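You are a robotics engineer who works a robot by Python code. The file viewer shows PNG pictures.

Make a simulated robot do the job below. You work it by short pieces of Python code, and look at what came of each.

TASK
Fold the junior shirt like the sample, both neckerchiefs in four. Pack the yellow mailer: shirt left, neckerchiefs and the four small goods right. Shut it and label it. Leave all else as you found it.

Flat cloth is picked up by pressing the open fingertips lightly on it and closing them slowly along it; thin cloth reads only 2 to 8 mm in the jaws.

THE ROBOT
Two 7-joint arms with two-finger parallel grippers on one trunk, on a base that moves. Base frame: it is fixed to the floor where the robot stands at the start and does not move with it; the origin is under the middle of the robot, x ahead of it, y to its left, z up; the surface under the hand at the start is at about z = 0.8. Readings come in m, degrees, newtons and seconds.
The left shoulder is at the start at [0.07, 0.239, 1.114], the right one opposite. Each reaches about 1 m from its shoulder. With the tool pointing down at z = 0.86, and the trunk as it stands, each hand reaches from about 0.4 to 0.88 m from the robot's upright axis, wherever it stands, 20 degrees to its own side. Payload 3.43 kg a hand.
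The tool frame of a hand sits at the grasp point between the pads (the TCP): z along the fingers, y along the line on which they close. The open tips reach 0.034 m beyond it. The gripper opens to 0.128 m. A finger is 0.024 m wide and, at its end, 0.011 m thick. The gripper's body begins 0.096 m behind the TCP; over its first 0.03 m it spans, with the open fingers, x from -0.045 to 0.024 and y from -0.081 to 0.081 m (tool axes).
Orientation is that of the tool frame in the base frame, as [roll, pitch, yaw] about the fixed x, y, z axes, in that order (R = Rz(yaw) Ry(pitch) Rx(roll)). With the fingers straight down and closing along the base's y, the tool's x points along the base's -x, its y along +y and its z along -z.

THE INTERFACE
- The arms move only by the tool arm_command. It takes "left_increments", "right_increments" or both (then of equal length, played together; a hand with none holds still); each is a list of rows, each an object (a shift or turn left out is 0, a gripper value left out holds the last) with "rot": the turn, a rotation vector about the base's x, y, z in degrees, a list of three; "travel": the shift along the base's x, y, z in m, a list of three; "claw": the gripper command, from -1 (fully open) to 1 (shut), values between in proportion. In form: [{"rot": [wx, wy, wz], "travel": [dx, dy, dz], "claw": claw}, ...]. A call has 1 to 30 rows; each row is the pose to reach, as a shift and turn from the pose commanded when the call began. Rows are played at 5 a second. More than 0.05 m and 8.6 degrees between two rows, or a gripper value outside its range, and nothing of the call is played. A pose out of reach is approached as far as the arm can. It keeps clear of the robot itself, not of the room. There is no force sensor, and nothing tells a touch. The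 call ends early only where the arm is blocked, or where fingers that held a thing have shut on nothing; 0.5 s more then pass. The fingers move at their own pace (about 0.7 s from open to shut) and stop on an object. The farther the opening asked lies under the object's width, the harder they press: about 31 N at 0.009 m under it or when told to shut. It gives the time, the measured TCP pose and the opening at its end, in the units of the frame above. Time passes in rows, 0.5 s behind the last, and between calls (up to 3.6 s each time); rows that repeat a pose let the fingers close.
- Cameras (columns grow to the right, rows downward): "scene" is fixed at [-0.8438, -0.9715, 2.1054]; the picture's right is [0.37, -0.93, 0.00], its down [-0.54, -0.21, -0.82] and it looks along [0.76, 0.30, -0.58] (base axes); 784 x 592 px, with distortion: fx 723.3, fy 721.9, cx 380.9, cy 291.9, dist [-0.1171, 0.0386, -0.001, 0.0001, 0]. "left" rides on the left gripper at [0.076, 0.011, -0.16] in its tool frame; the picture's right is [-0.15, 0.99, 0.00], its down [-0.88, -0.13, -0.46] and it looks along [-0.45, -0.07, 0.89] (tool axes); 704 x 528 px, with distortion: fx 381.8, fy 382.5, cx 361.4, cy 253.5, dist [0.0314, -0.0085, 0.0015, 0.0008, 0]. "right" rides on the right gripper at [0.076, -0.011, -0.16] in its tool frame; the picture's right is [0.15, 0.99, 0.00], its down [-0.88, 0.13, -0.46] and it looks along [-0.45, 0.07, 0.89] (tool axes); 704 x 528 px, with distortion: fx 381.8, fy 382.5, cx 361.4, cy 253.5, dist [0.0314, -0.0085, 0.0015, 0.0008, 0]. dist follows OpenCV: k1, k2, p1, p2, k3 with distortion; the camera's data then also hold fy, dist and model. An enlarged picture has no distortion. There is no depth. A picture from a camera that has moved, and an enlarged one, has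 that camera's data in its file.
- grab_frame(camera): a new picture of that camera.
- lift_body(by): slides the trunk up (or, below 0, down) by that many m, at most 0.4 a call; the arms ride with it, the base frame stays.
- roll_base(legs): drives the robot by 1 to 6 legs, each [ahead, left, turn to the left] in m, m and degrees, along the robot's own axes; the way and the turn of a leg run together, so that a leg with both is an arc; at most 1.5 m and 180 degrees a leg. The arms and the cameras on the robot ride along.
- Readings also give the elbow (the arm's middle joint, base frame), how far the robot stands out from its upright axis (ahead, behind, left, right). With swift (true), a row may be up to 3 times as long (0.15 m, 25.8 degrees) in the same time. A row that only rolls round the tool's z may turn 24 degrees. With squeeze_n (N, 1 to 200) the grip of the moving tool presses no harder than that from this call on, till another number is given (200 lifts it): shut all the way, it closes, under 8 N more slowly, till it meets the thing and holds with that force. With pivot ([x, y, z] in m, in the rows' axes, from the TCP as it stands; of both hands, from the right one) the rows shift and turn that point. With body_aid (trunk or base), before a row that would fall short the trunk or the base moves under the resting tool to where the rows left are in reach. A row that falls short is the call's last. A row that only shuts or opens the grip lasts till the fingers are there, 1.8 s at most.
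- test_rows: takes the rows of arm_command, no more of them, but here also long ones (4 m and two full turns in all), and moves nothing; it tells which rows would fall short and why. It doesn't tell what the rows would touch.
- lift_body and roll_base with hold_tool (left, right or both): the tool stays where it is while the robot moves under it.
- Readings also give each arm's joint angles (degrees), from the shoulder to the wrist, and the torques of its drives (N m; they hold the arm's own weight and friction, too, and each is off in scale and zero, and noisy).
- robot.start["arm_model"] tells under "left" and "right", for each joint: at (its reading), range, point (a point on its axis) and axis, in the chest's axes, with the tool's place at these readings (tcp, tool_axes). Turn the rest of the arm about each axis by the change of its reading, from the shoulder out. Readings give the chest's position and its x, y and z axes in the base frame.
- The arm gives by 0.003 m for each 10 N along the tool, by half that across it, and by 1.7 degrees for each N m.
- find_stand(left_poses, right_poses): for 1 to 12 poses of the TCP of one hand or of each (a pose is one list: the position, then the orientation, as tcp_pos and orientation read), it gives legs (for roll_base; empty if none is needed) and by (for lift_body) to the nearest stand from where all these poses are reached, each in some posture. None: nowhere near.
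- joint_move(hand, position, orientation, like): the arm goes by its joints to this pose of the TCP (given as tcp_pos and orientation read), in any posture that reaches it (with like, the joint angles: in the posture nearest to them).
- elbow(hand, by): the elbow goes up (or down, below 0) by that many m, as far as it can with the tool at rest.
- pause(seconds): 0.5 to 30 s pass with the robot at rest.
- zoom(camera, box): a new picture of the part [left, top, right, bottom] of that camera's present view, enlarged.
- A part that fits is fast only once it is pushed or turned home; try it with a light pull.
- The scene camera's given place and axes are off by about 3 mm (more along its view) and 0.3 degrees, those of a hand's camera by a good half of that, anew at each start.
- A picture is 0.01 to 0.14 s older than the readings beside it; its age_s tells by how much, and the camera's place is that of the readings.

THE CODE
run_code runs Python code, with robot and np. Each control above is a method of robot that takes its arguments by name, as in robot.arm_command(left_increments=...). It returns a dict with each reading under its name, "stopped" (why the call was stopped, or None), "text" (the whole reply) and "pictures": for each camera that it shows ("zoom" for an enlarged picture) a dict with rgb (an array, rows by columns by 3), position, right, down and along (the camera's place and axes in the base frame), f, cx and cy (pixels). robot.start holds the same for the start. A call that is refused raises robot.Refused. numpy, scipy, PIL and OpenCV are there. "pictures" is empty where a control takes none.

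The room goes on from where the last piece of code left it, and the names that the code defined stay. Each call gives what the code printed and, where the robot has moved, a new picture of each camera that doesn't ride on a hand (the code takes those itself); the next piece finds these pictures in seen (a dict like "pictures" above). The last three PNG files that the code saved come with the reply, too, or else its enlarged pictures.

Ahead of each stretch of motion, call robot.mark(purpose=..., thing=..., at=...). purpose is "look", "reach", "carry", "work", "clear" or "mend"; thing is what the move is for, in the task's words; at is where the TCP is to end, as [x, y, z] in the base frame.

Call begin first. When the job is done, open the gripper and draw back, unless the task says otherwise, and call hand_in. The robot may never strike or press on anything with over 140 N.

Request:
begin()

```text
The code runs in /workdir/runs/start0.
time_s: 0.0
left_tcp_pos: [0.7082, 0.1507, 1.0186]
left_orientation: [179.9, -0.1, -180.0]
left_width: 0.128
left_joint angles: [103.2, 24.1, -90.8, 73.2, 100.1, -97.8, 49.7]
left_joint torques: [20.57, -0.77, 9.45, -0.51, -0.4, 0.21, -0.03]
left_elbow: [0.4641, 0.385, 1.206]
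right_tcp_pos: [0.4438, -0.2771, 1.0165]
right_orientation: [179.9, 0.0, 179.9]
right_width: 0.128
right_joint angles: [109.7, 57.8, -88.5, 129.1, -70.5, 97.2, -107.2]
right_joint torques: [18.21, -5.0, 7.74, -2.44, 0.07, -0.03, 0.01]
right_elbow: [0.31, -0.585, 1.2009]
trunk travel left (down, up): [-0.594, 0.346]
robot x, y, heading: [-0.0028, 0.0019, -0.2]
stands out: [0.76, 0.3, 0.46, 0.66]
chest position: [0.0047, -0.0009, 1.1139]
chest axes: [[1.0, 0.0, -0.0042], [0.0, 1.0, 0.0008], [0.0042, -0.0008, 1.0]]
at 0 s; pictures: scene
```

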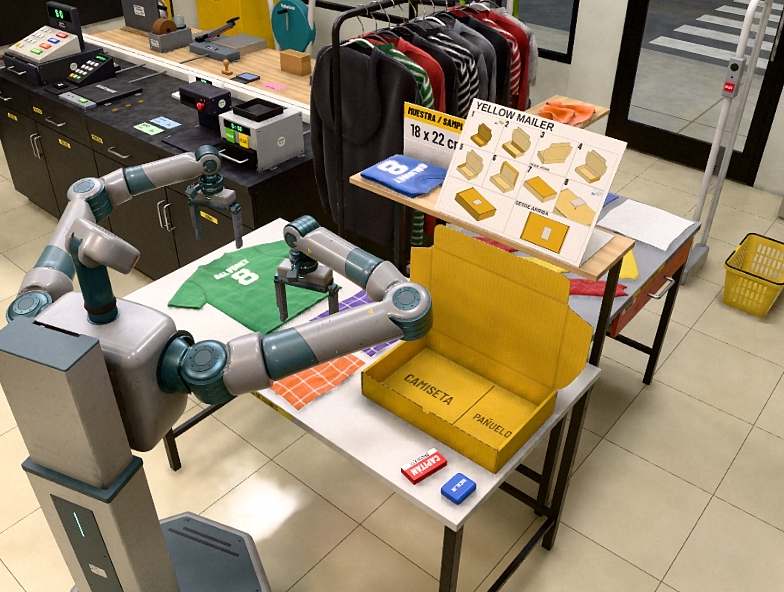

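```python
from PIL import Image
import json
def save(p,name):
    Image.fromarray(p['rgb']).save(name)
print(robot.start.keys())
print(robot.start['arm_model'])
r=robot.zoom(camera='scene',box=[395,85,635,275]); save(r['pictures']['zoom'],'z1.png')
print(r['text'])
r=robot.grab_frame(camera='left'); save(r['pictures']['left'],'l.png'); L0=r['pictures']['left']
r=robot.grab_frame(camera='right'); save(r['pictures']['right'],'r.png'); R0=r['pictures']['right']
print({k:v for k,v in R0.items() if k!='rgb'})
```

```text
dict_keys(['stopped', 'text', 'time_s', 'left_tcp_pos', 'left_orientation', 'left_width', 'left_joint angles', 'left_joint torques', 'left_elbow', 'right_tcp_pos', 'right_orientation', 'right_width', 'right_joint angles', 'right_joint torques', 'right_elbow', 'trunk travel left (down, up)', 'robot x, y, heading', 'stands out', 'chest position', 'chest axes', 'pictures', 'arm_model'])
{'left': {'at': [103.17, 24.1, -90.75, 73.24, 100.09, -97.77, 49.7], 'range': [[-66.0, 170.0], [-23.0, 147.0], [-147.0, 147.0], [2.0, 144.0], [-164.0, 164.0], [-115.0, 115.0], [-172.0, 172.0]], 'point': [[0.0653, 0.1642, 0.0005], [0.0653, 0.2403, 0.0005], [0.1794, 0.2928, 0.0276], [0.4587, 0.3855, 0.0938], [0.5516, 0.3254, 0.1147], [0.6979, 0.1523, 0.1468], [0.6983, 0.1523, 0.0918]], 'axis': [[0.0, -1.0, 0.0008], [-0.232, 0.0008, 0.9727], [-0.8879, -0.4085, -0.2115], [0.2268, 0.0112, -0.9739], [-0.6392, 0.7561, -0.1402], [-0.7632, -0.6462, -0.0052], [-0.0072, 0.0005, 1.0]], 'slides': [False, False, False, False, False, False, False], 'tcp': [0.6996, 0.1522, -0.0892], 'tool_axes': [[-1.0, 0.0009, -0.0072], [0.0009, 1.0, -0.0005], [0.0072, -0.0005, -1.0]]}, 'right': {'at': [109.68, 57.85, -88.48, 129.14, -70.5, 97.21, -107.19], 'range': [[-66.0, 170.0], [-23.0, 147.0], [-147.0, 147.0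], [2.0, 144.0], [-164.0, 164.0], [-115.0, 115.0], [-172.0, 172.0]], 'point': [[0.0653, -0.1624, 0.0008], [0.0653, -0.2386, 0.0008], [0.1296, -0.3474, 0.0242], [0.3053, -0.5838, 0.089], [0.3659, -0.4923, 0.1138], [0.4332, -0.2755, 0.1431], [0.4337, -0.2755, 0.0881]], 'axis': [[0.0, -1.0, 0.0008], [0.3407, -0.0007, -0.9402], [0.5003, -0.8465, 0.182], [-0.3617, -0.0134, 0.9322], [0.2942, 0.9471, 0.1278], [-0.9546, 0.2977, -0.0081], [0.0085, -0.0002, -1.0]], 'slides': [False, False, False, False, False, False, False], 'tcp': [0.4352, -0.2755, -0.0929], 'tool_axes': [[-1.0, 0.0023, -0.0085], [0.0023, 1.0, -0.0002], [0.0085, -0.0002, -1.0]]}}
3.03 times; it has an f, cx and cy of its own
{'position': array([ 0.3679, -0.2892,  1.1769]), 'right': array([-1.439e-01,  9.895e-01, -2.000e-04]), 'down': array([0.8806, 0.1281, 0.4561]), 'along': array([ 0.4514,  0.0654, -0.8899]), 'f': 381.8, 'cx': 361.4, 'cy': 253.5, 'fy': 382.5, 'dist': array([ 0.0314, -0.0085,  0.0015,  0.0008,  0.    ]), 'model': 'radial', 'age_s': 0.032}
at 0 s; pictures: z1.png, l.png, r.png
```

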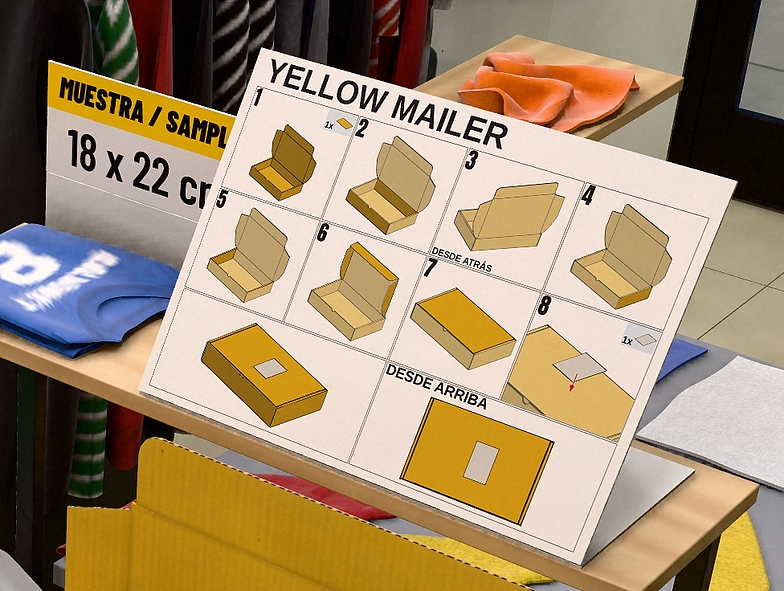

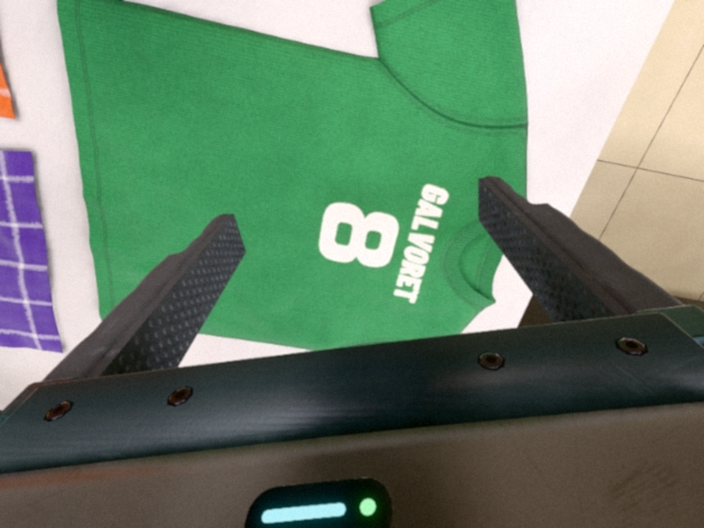

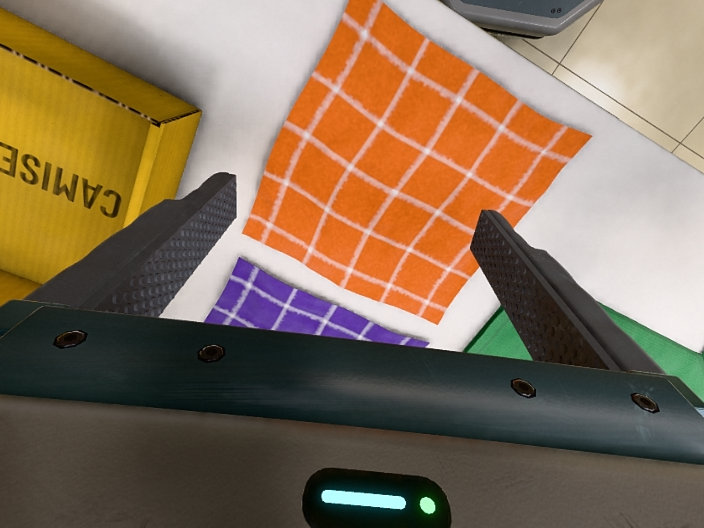

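```python
def zoom(cam,box,name):
    r=robot.zoom(camera=cam,box=box); p=r['pictures']['zoom']; save(p,name); return p
z=zoom('scene',[455,100,575,195],'z1.png')
z=zoom('scene',[520,130,630,215],'z2.png')
z=zoom('scene',[345,95,475,205],'z3.png')
```

```text
at 0 s; pictures: z1.png, z2.png, z3.png
```

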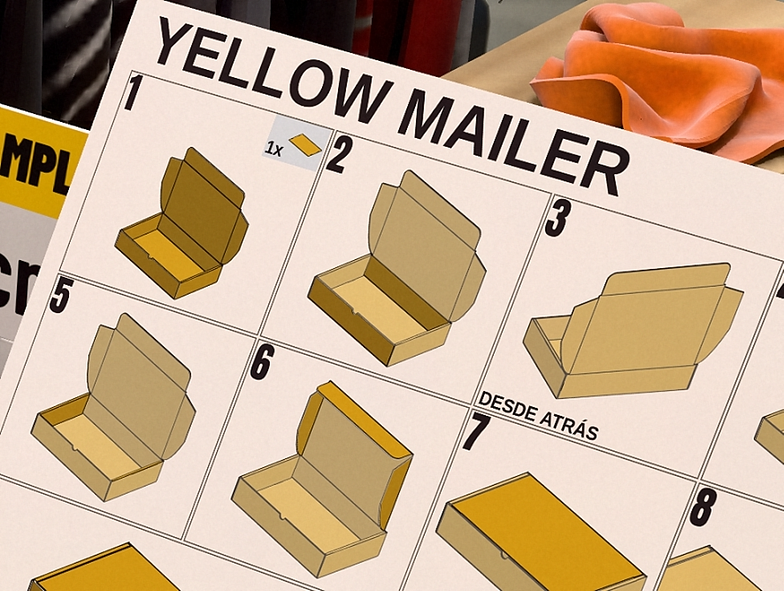

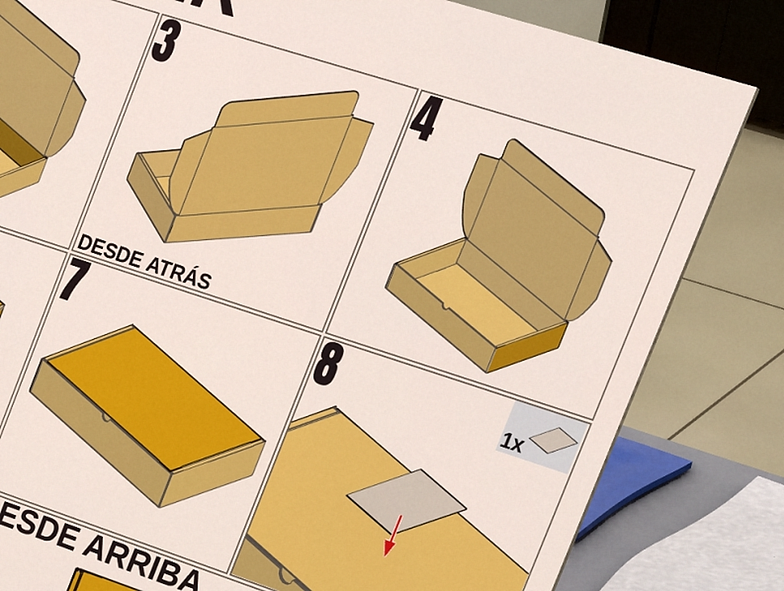

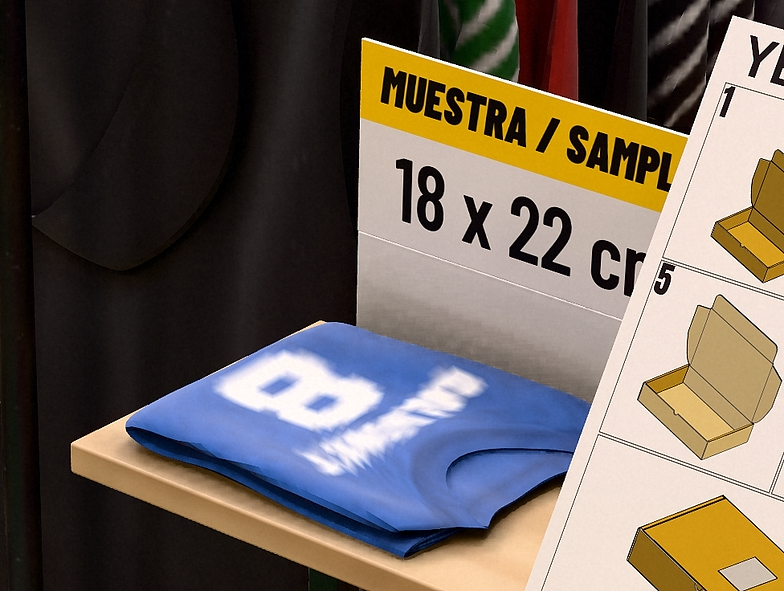

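```python
zb=zoom('scene',[340,215,620,485],'z1.png')
zg=zoom('scene',[380,425,510,535],'z2.png')
zs=zoom('scene',[150,210,420,425],'z3.png')
```

```text
at 0 s; pictures: z1.png, z2.png, z3.png
```

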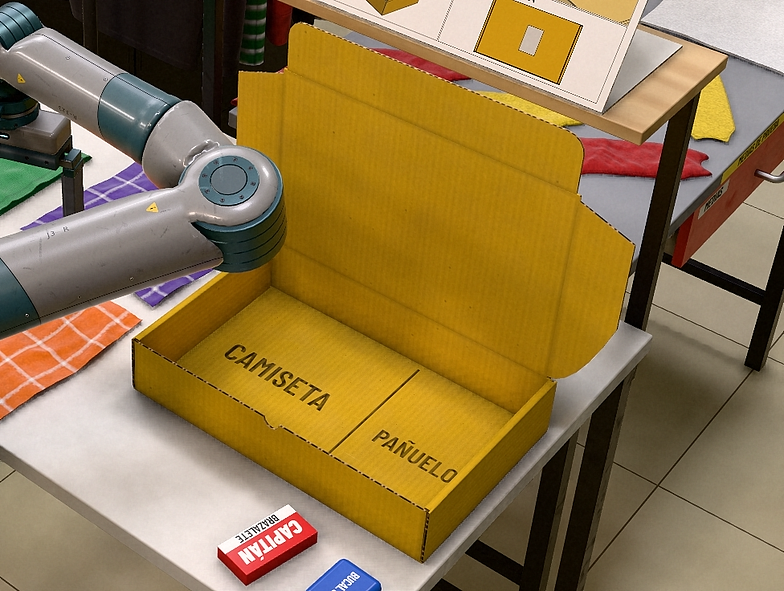

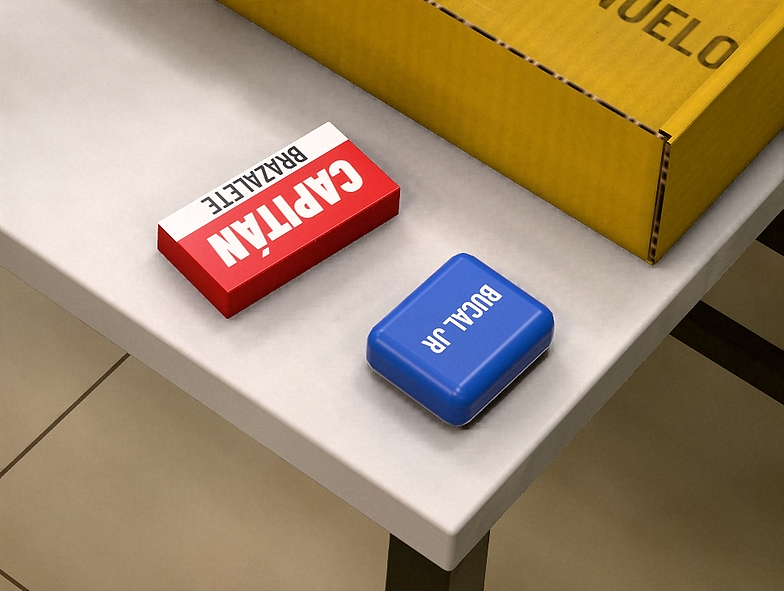

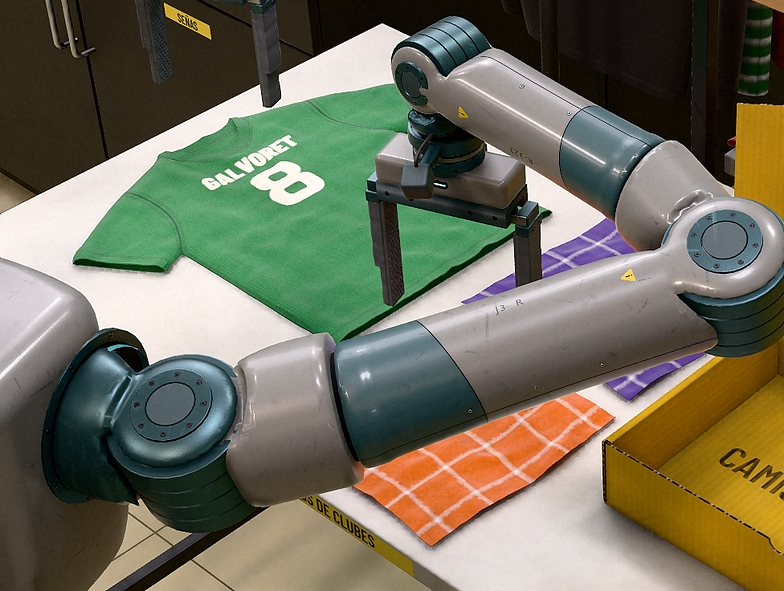

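```python
z=zoom('scene',[0,0,200,150],'z1.png')
z=zoom('scene',[130,0,330,180],'z2.png')
z=zoom('scene',[540,170,740,350],'z3.png')
```

```text
at 0 s; pictures: z1.png, z2.png, z3.png
```

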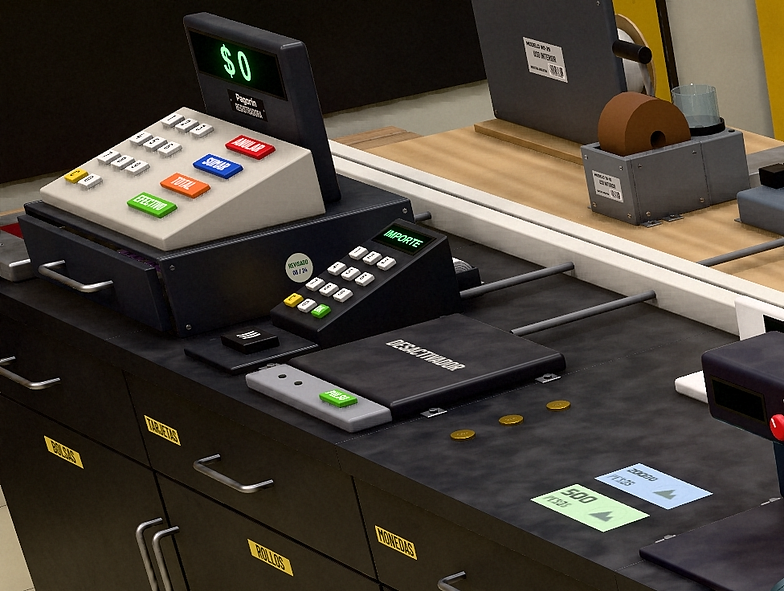

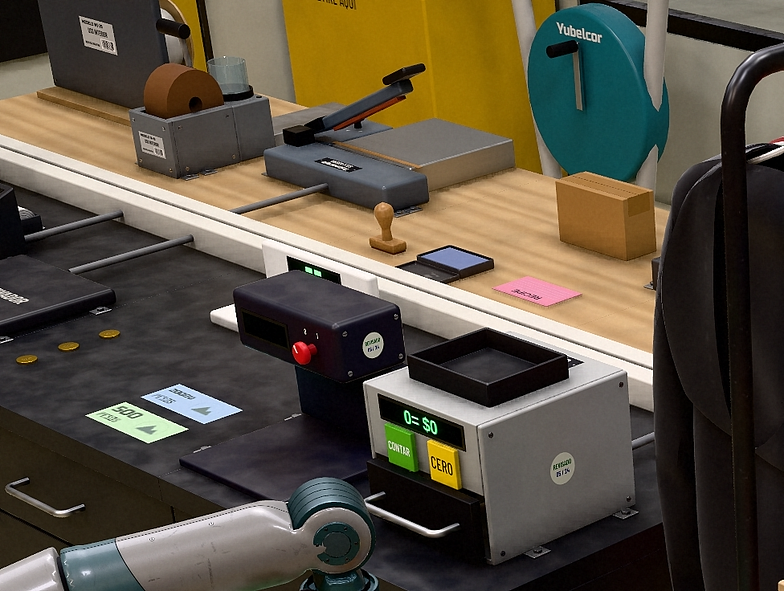

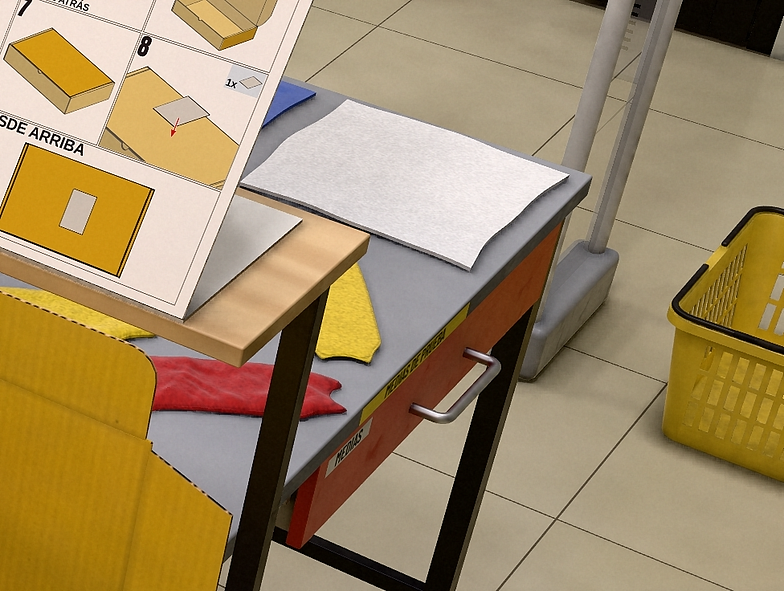

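```python
import cv2
from scipy.spatial.transform import Rotation as Rot
def K(p): return np.array([[p['f'],0,p['cx']],[0,p.get('fy',p['f']),p['cy']],[0,0,1.]])
def D(p):
    d=p.get('dist',None)
    return np.zeros(5) if d is None else np.array(d,float)
def RC(p): return np.array([p['right'],p['down'],p['along']],float)
def proj(p,X):
    X=np.atleast_2d(np.array(X,float)); c=(X-np.array(p['position']))@RC(p).T
    x=c[:,0]/c[:,2]; y=c[:,1]/c[:,2]; k1,k2,p1,p2,k3=D(p)
    r2=x*x+y*y; f=1+k1*r2+k2*r2**2+k3*r2**3
    xd=x*f+2*p1*x*y+p2*(r2+2*x*x); yd=y*f+p1*(r2+2*y*y)+2*p2*x*y
    k=K(p); uv=np.c_[k[0,0]*xd+k[0,2],k[1,1]*yd+k[1,2]]
    uv[(c[:,2]<0.01)|(r2>2.5)]=-1e4
    return uv
def ray(p,uv):
    n=cv2.undistortPoints(np.array([[uv]],float),K(p),D(p))[0,0]
    d=RC(p).T@np.array([n[0],n[1],1]); return np.array(p['position'],float),d/np.linalg.norm(d)
def onz(p,uv,z):
    o,d=ray(p,uv); return o+d*(z-o[2])/d[2]
def tri(*obs):
    A=np.zeros((3,3));b=np.zeros(3)
    for p,uv in obs:
        o,d=ray(p,uv); M=np.eye(3)-np.outer(d,d); A+=M;b+=M@o
    X=np.linalg.solve(A,b)
    return X,[float(np.linalg.norm(proj(p,X)[0]-uv)) for p,uv in obs]
def ortho(p,z,xr,yr,s=1000,name=None,grid=0.05):
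    # top view: up=+x, left=+y
    xs=np.arange(xr[1],xr[0],-1/s); ys=np.arange(yr[1],yr[0],-1/s)
    Y,X=np.meshgrid(ys,xs); uv=proj(p,np.c_[X.ravel(),Y.ravel(),np.full(X.size,z)]).astype(np.float32)
    im=cv2.remap(p['rgb'],uv[:,0].reshape(X.shape),uv[:,1].reshape(X.shape),cv2.INTER_CUBIC)
    im=np.ascontiguousarray(im)
    if grid:
        ov=im.copy()
        for x in np.arange(np.ceil(xr[0]/grid)*grid,xr[1],grid):
            v=int(round((xr[1]-x)*s)); cv2.line(ov,(0,v),(im.shape[1],v),(0,255,255),1); cv2.putText(im,'%.2f'%x,(2,v-2),0,0.4,(255,0,0),1);cv2.putText(ov,'%.2f'%x,(2,v-2),0,0.4,(255,0,0),1)
        for y in np.arange(np.ceil(yr[0]/grid)*grid,yr[1],grid):
            u=int(round((yr[1]-y)*s)); cv2.line(ov,(u,0),(u,im.shape[0]),(0,255,255),1); cv2.putText(im,'%.2f'%y,(u+2,12),0,0.4,(255,0,0),1);cv2.putText(ov,'%.2f'%y,(u+2,12),0,0.4,(255,0,0),1)
        im=cv2.addWeighted(im,0.7,ov,0.3,0)
    if name: Image.fromarray(im).save(name)
    return im
np.set_printoptions(precision=4,suppress=True)
S0=robot.start['pictures']['scene']
# table height from shared points
print(tri((zs,(430,546)),(R0,(592,135))))
print(tri((zs,(614,418)),(R0,(243,233))))
print(tri((zs,(604,442)),(R0,(201,111))))
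zt=zoom('scene',[150,190,620,545],'z1.png')
ortho(zt,0.8,(0.2,1.1),(-0.95,0.55),800,'o1.png',0.1);
```

```text
(array([ 0.393 , -0.1608,  0.7695]), [99.34112118767723, 110.36625037871094])
(array([ 0.543 , -0.3849,  0.8085]), [6.037207268321798, 5.921324059274777])
(array([ 0.4276, -0.4106,  0.8691]), [8.668339365279754, 10.765207345858956])
at 0 s; pictures: z1.png, o1.png
```

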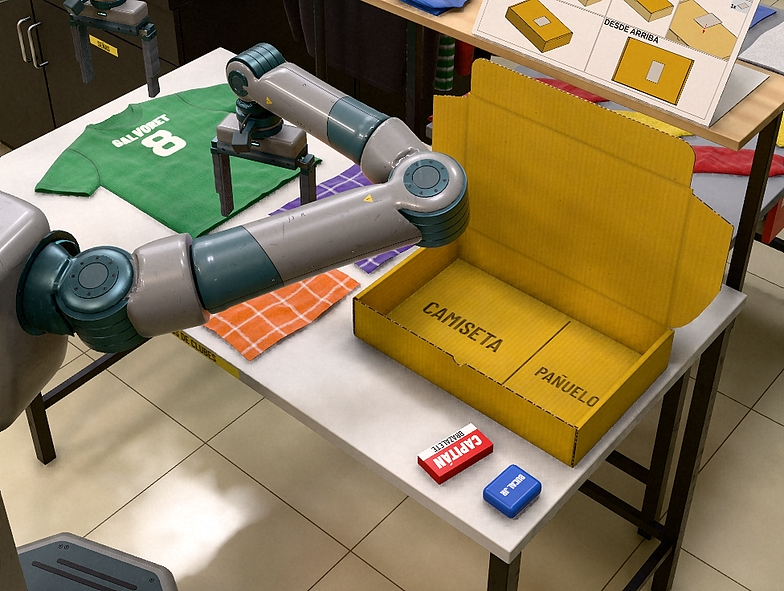

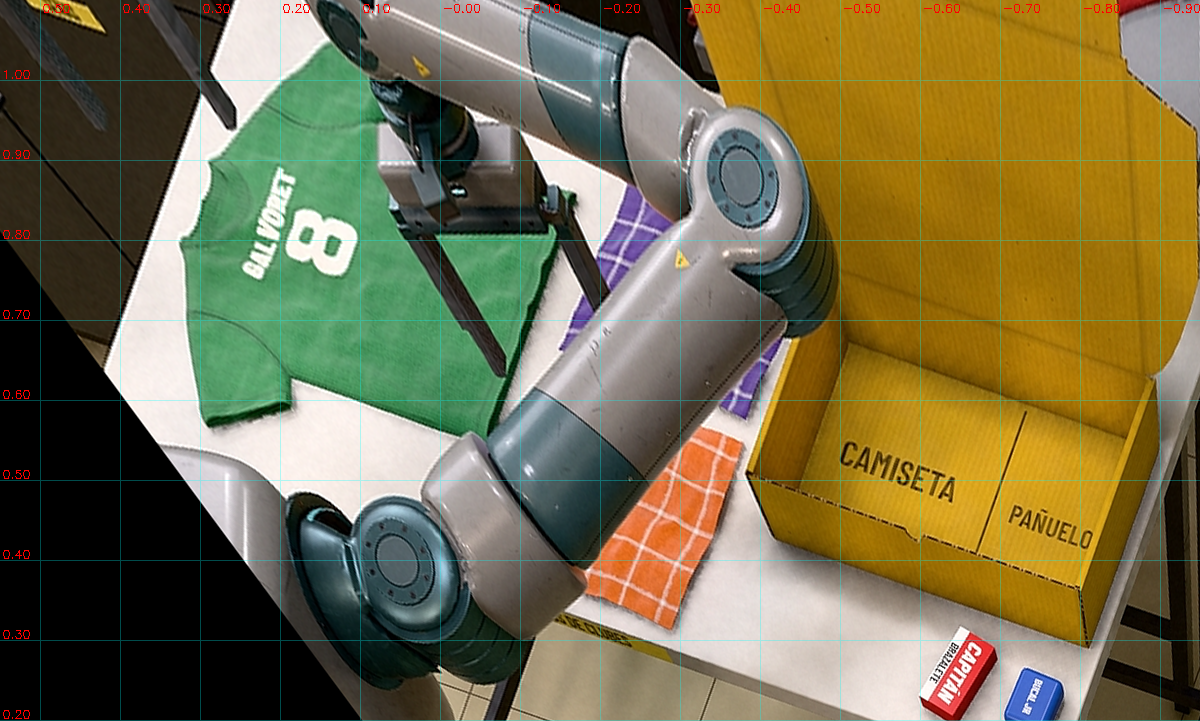

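```python
ortho(L0,0.8,(0.2,1.15),(-0.4,0.6),800,'o1.png',0.1);
ortho(R0,0.8,(0.1,0.9),(-0.8,0.2),800,'o2.png',0.1);
z=zoom('scene',[0,200,330,450],'z1.png')
```

```text
at 0 s; pictures: o1.png, o2.png, z1.png
```

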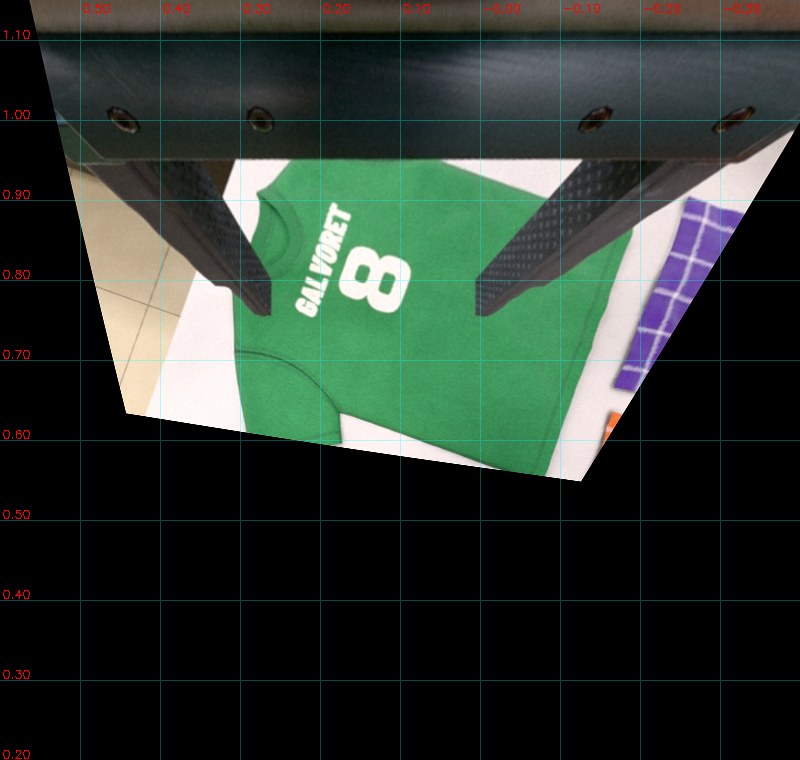

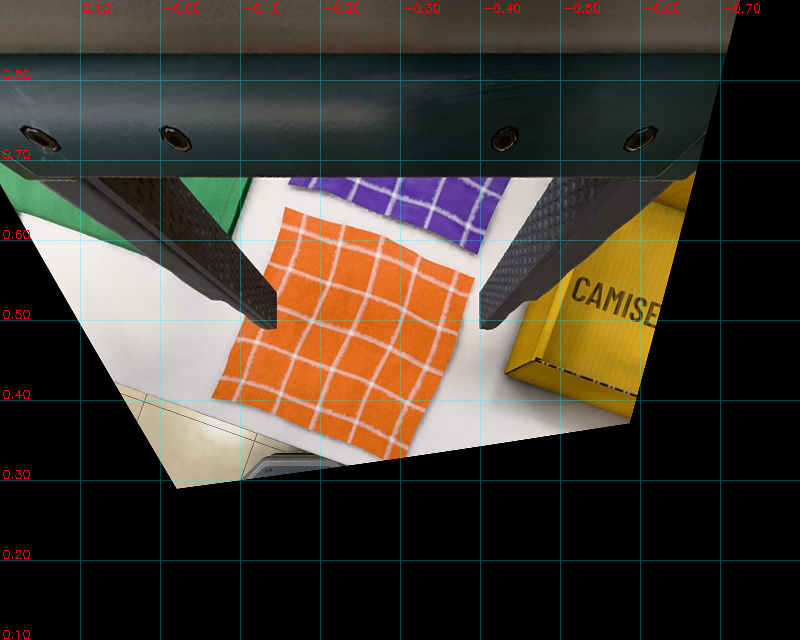

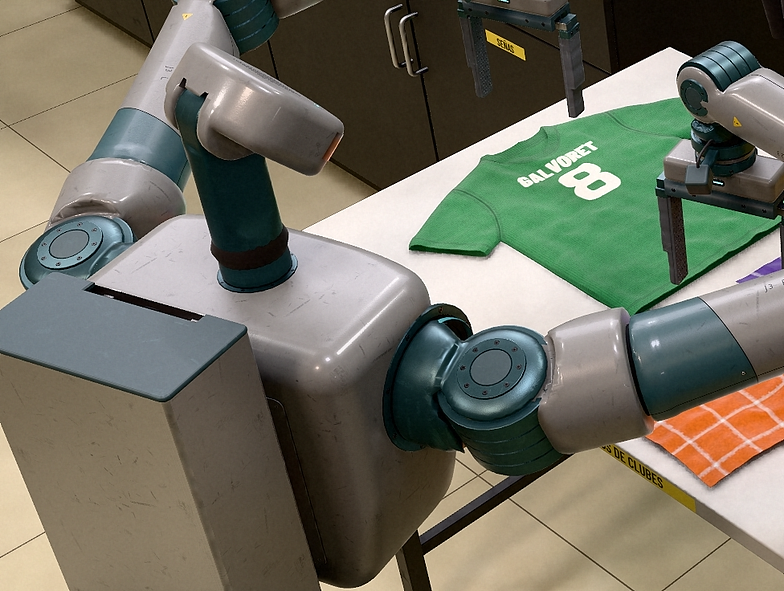

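```python
for n,uv in dict(FR=(509,555),BR=(746,296),BL=(219,48),Fm=(240,372)).items(): print(n,onz(zt,uv,0.8))
print('shirt feature tri', tri((zs,(180,258)),(L0,(379,57))))
# ortho-based points
for n,uv in dict(boxFLb=(134,388),boxFRb=(423,563),boxBRb=(548,432)).items(): print(n,onz(zb,uv,0.8))
print(tri((zs,(430,546)),(R0,(383,0))))
print(tri((zs,(626,401)),(R0,(239,257))))
z=zoom('scene',[280,200,440,320],'z1.png')
z=zoom('scene',[330,150,640,300],'z2.png')
z=zoom('scene',[440,185,600,270],'z3.png')
```

```text
FR [ 0.1162 -0.7689  0.8   ]
BR [ 0.7534 -0.9911  0.8   ]
BL [1.1772 0.2262 0.8   ]
Fm [ 0.2859 -0.2858  0.8   ]
shirt feature tri (array([0.6299, 0.1824, 0.7941]), [6.297726095221119, 8.548593505518614])
boxFLb [ 0.4265 -0.4187  0.8   ]
boxFRb [ 0.2902 -0.8117  0.8   ]
boxBRb [ 0.536  -0.9005  0.8   ]
(array([ 0.3244, -0.279 ,  0.7858]), [2.0139945295565016, 2.3328740568067623])
(array([ 0.569 , -0.3877,  0.8125]), [6.707481088968492, 6.563298624256831])
at 0 s; pictures: z1.png, z2.png, z3.png
```

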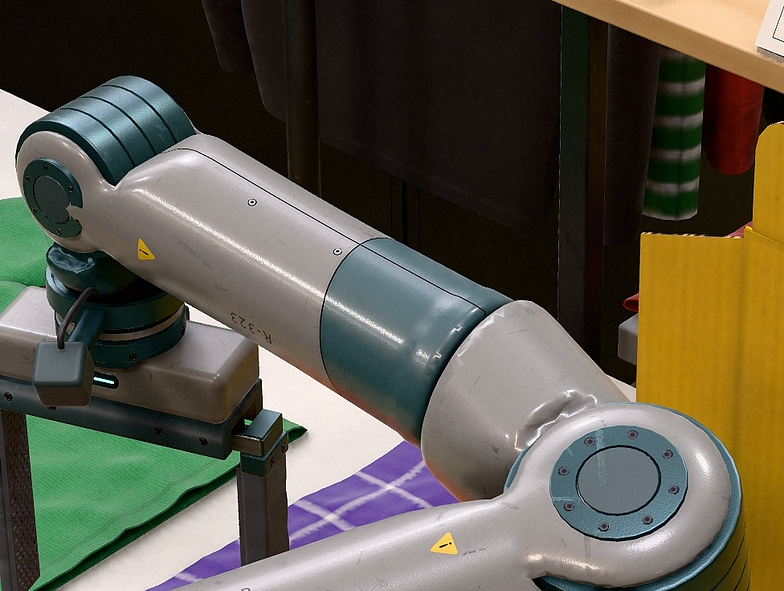

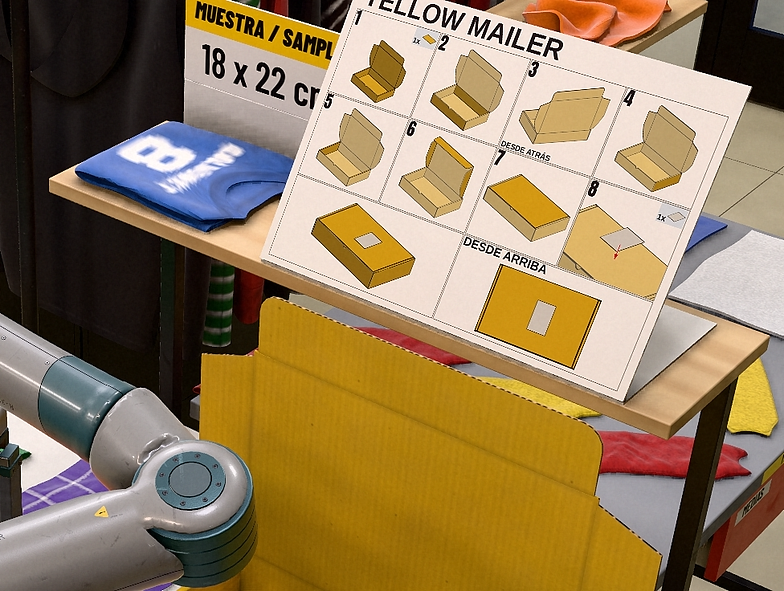

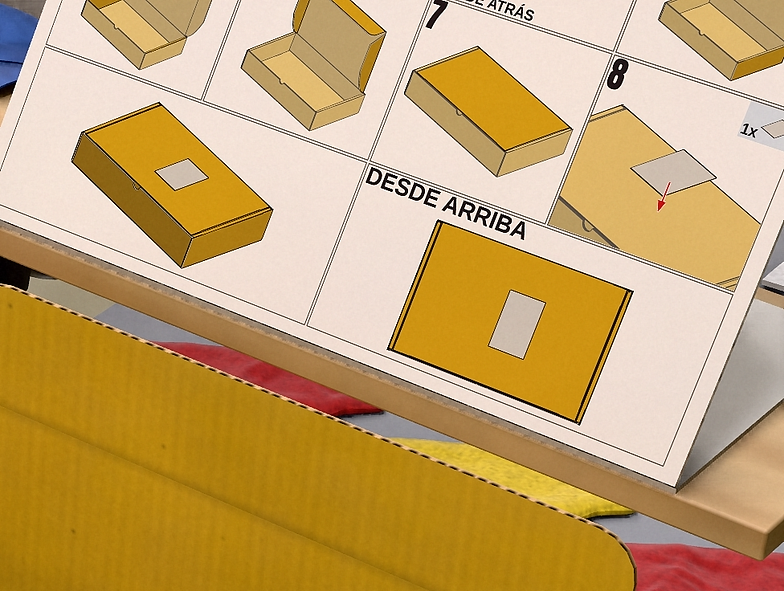

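```python
TH=np.radians(-19.3)
RT=np.array([[np.cos(TH),-np.sin(TH),0],[np.sin(TH),np.cos(TH),0],[0,0,1]])
def T2B(p): return np.array(p,float)@RT.T
def B2T(p): return np.array(p,float)@RT
def tcam(p):
    q=dict(p)
    for k in ('position','right','down','along'): q[k]=B2T(p[k])
    return q
S0t=tcam(S0); R0t=tcam(R0); L0t=tcam(L0); ztt=tcam(zt); zbt=tcam(zb); zst=tcam(zs)
for n,uv,z in [('counter foot',(155,277),0),('counter foot2',(20,195),0),('counter top',(190,190),0.9),('counter top2',(0,85),0.9),('legFL',(176,468),0),('legBR',(548,548),0),('shelf leg',(648,383),0)]:
    print(n,onz(S0t,uv,z))
for z in (0.15,0.2,0.25,0.3):
    print(z,onz(R0,(535,37),z),onz(R0,(480,27),z),onz(S0,(187,514),z),onz(S0,(247,535),z))
ortho(ztt,0.8,(0.3,1.1),(-0.75,0.65),900,'o1.png',0.1);
```

```text
counter foot [1.1101 1.7422 0.    ]
counter foot2 [1.0816 3.2325 0.    ]
counter top [0.8522 0.8723 0.9   ]
counter top2 [0.9382 2.6439 0.9   ]
legFL [0.3949 0.583  0.    ]
legBR [ 1.0071 -0.6688  0.    ]
shelf leg [ 2.0208 -0.5758  0.    ]
0.15 [0.273  0.1031 0.15  ] [ 0.271  -0.0284  0.15  ] [0.3101 0.1727 0.15  ] [ 0.314  -0.0534  0.15  ]
0.2 [0.2776 0.084  0.2   ] [ 0.2757 -0.0411  0.2   ] [0.2806 0.1434 0.2   ] [ 0.2844 -0.0769  0.2   ]
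0.25 [0.2822 0.0649 0.25  ] [ 0.2805 -0.0538  0.25  ] [0.2511 0.1141 0.25  ] [ 0.2548 -0.1004  0.25  ]
0.3 [0.2868 0.0458 0.3   ] [ 0.2852 -0.0665  0.3   ] [0.2216 0.0849 0.3   ] [ 0.2252 -0.1239  0.3   ]
at 0 s; pictures: o1.png
```

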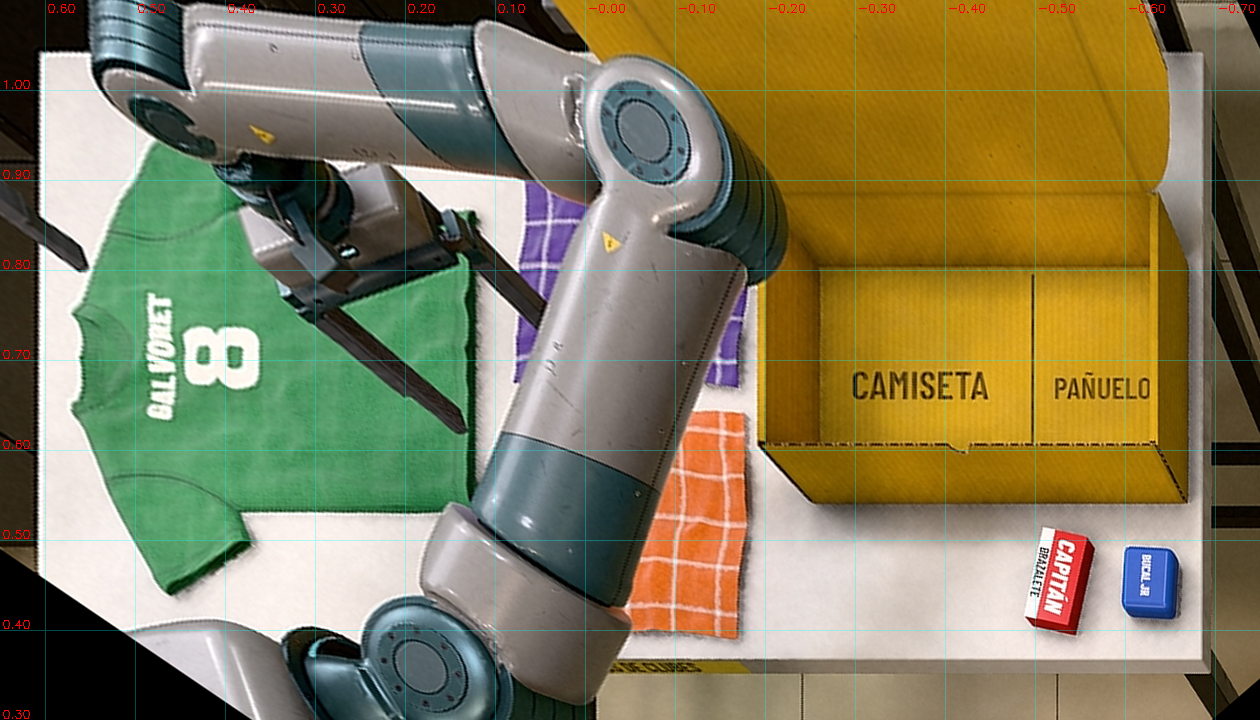

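```python
ST=dict(robot.start)
def upd(r):
    for k,v in r.items():
        if k not in('pictures','text'): ST[k]=v
    if r.get('stopped'): print('STOPPED',r['stopped'])
    return r
def base_T():
    x,y,h=ST['robot x, y, heading']; p=B2T([x,y,0]); return np.array([p[0],p[1],h+19.3])
def leg_to(u,v,hd=0):
    b=base_T(); h=np.radians(b[2]); d=np.array([u-b[0],v-b[1]]); w=np.radians(hd-b[2])
    a=h+w/2; loc=np.array([np.cos(a)*d[0]+np.sin(a)*d[1],-np.sin(a)*d[0]+np.cos(a)*d[1]])
    if abs(w)>1e-6: loc*= (w/2)/np.sin(w/2)
    return [float(loc[0]),float(loc[1]),float(np.degrees(w))]
lg=leg_to(0.02,0.335,0); print(lg)
robot.mark(purpose='reach',thing='junior shirt',at=T2B([0.73,0.485,1.02]).tolist())
r=upd(robot.roll_base(legs=[lg])); print(r['text']); print(base_T())
```

```text
[0.07874752455882215, 0.3271534773031884, -19.1]
time_s: 2.4
left_tcp_pos: [0.8477, 0.216, 1.0195]
left_orientation: [179.8, -0.1, 160.9]
left_width: 0.128
left_joint angles: [103.2, 24.0, -90.7, 73.2, 100.1, -97.8, 49.7]
left_joint torques: [20.51, -0.73, 9.01, -0.95, -0.52, 0.17, -0.09]
left_elbow: [0.694, 0.518, 1.206]
right_tcp_pos: [0.4584, -0.1021, 1.0165]
right_orientation: [179.8, 0.0, 160.9]
right_width: 0.128
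right_joint angles: [109.7, 57.9, -88.5, 129.2, -70.4, 97.2, -107.2]
right_joint torques: [17.74, -5.02, 7.68, -3.09, -0.05, -0.13, -0.09]
right_elbow: [0.233, -0.349, 1.201]
trunk travel left (down, up): [-0.594, 0.346]
robot x, y, heading: [0.1323, 0.3059, -19.1]
stands out: [0.76, 0.3, 0.46, 0.66]
chest position: [0.1335, 0.3022, 1.1139]
chest axes: [[0.9455, -0.3256, -0.0038], [0.3257, 0.9455, 0.002], [0.0029, -0.0031, 1.0]]
[0.0238 0.3324 0.2   ]
at 2 s; pictures: scene
```

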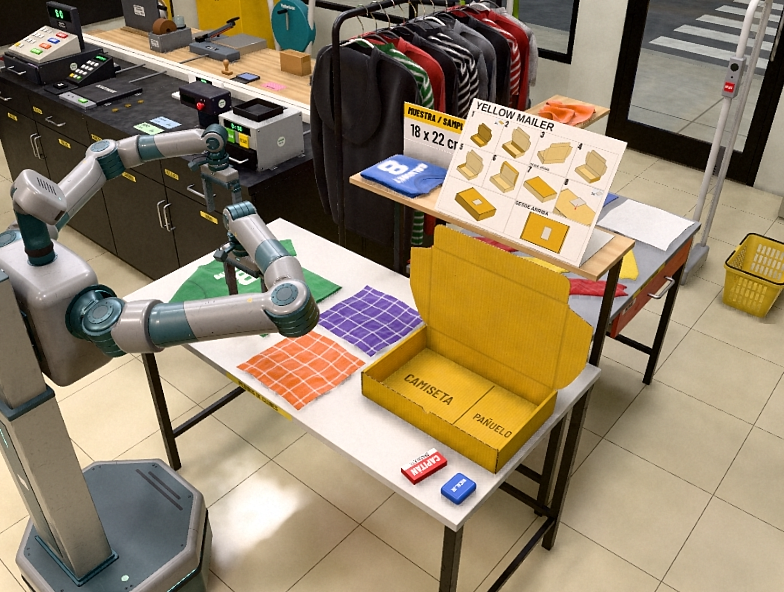

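```python
def grab(c,name=None,rot=False):
    p=robot.grab_frame(camera=c)['pictures'][c]
    if name: Image.fromarray(p['rgb'][::-1,::-1] if rot else p['rgb']).save(name)
    return tcam(p)
def zoomT(cam,box,name=None):
    p=robot.zoom(camera=cam,box=box)['pictures']['zoom']
    if name: save(p,name)
    return tcam(p)
L1=grab('left','l.png'); R1=grab('right','r.png')
z1=zoomT('scene',[130,190,450,430],'z1.png')
```

```text
at 2 s; pictures: l.png, r.png, z1.png
```

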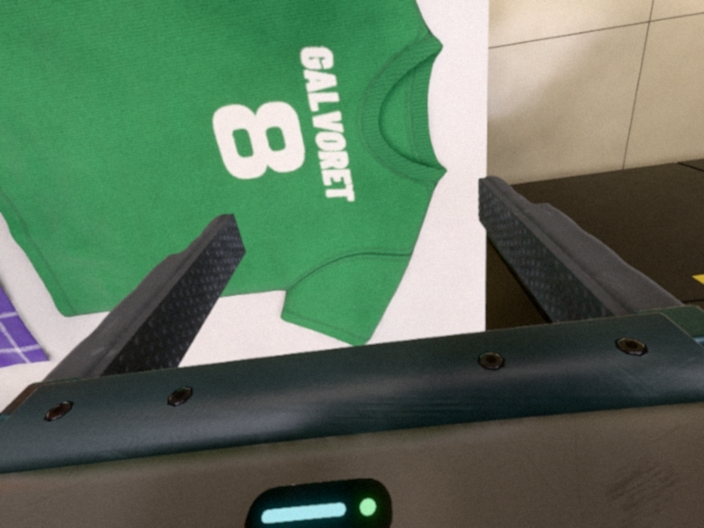

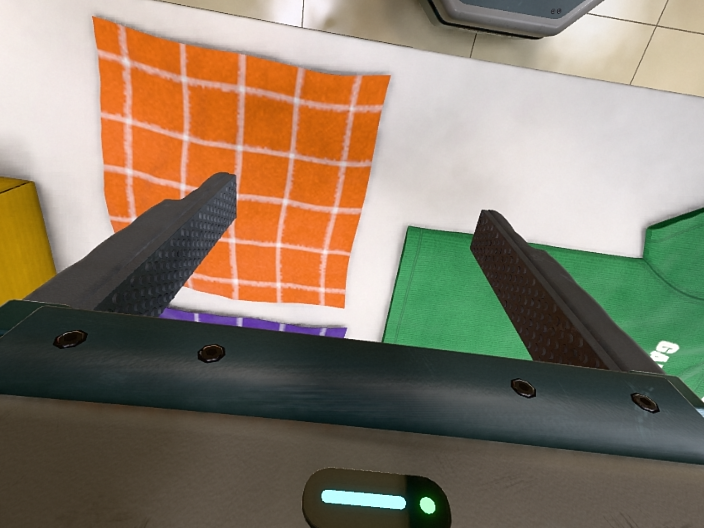

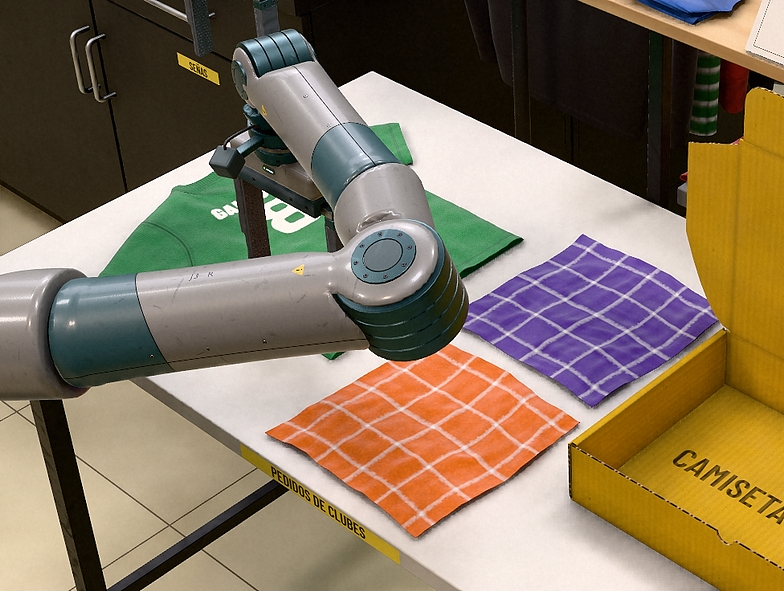

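```python
print(tri((R0t,(592,135)),(R1,(390,75))))
print(tri((R0t,(439,324)),(R1,(344,308))))
print(tri((R0t,(428,343)),(R1,(347,327))))
print(tri((L0t,(495,302)),(L1,(446,172))))
print(tri((L0t,(379,57)),(R1,(642,258))))
print(tri((L0t,(63,352)),(L1,(49,361))))
print(tri((R0t,(501,306)),(R1,(408,226))))
print(tri((z1,(265,432)),(R1,(390,75)),(R0t,(592,135))))
print(tri((z1,(418,537)),(R1,(93,16))))
print(tri((z1,(579,424)),(R0t,(243,233))))
print(tri((z1,(523,239)),(L1,(65,316))))
ortho(L1,0.805,(0.4,1.05),(0.05,0.65),1200,'o1.png',0.05);
ortho(R1,0.802,(0.33,0.75),(-0.25,0.6),1200,'o2.png',0.05);
ortho(L0t,0.805,(0.4,1.05),(0.05,0.65),1200,'o3.png',0.05);
```

```text
(array([0.4016, 0.0701, 0.8048]), [0.27648458059044884, 0.2861383814853715])
(array([0.6511, 0.0617, 0.8086]), [0.11660584944966214, 0.12256575381367495])
(array([0.6857, 0.0697, 0.8002]), [0.8132503815804213, 0.81483758028488])
(array([0.7652, 0.5638, 0.802 ]), [0.05060605914645595, 0.06970552692319698])
(array([0.5403, 0.3761, 0.8021]), [0.260911914867106, 0.24841702468632249])
(array([0.9332, 0.0592, 0.8066]), [0.48344118366789174, 0.4330194683894822])
(array([0.5759, 0.12  , 0.7868]), [22.384513087511436, 23.486271201516406])
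(array([0.399 , 0.0736, 0.8018]), [6.030581673421187, 4.918833243240824, 3.616220675490091])
(array([ 0.3928, -0.1762,  0.8055]), [3.460268076391755, 4.48159149654071])
(array([ 0.6403, -0.1838,  0.807 ]), [5.632287544052038, 6.1703665484126615])
(array([0.8649, 0.1168, 0.8079]), [4.312803635834726, 5.0462974917408])
at 2 s; pictures: o1.png, o2.png, o3.png
```

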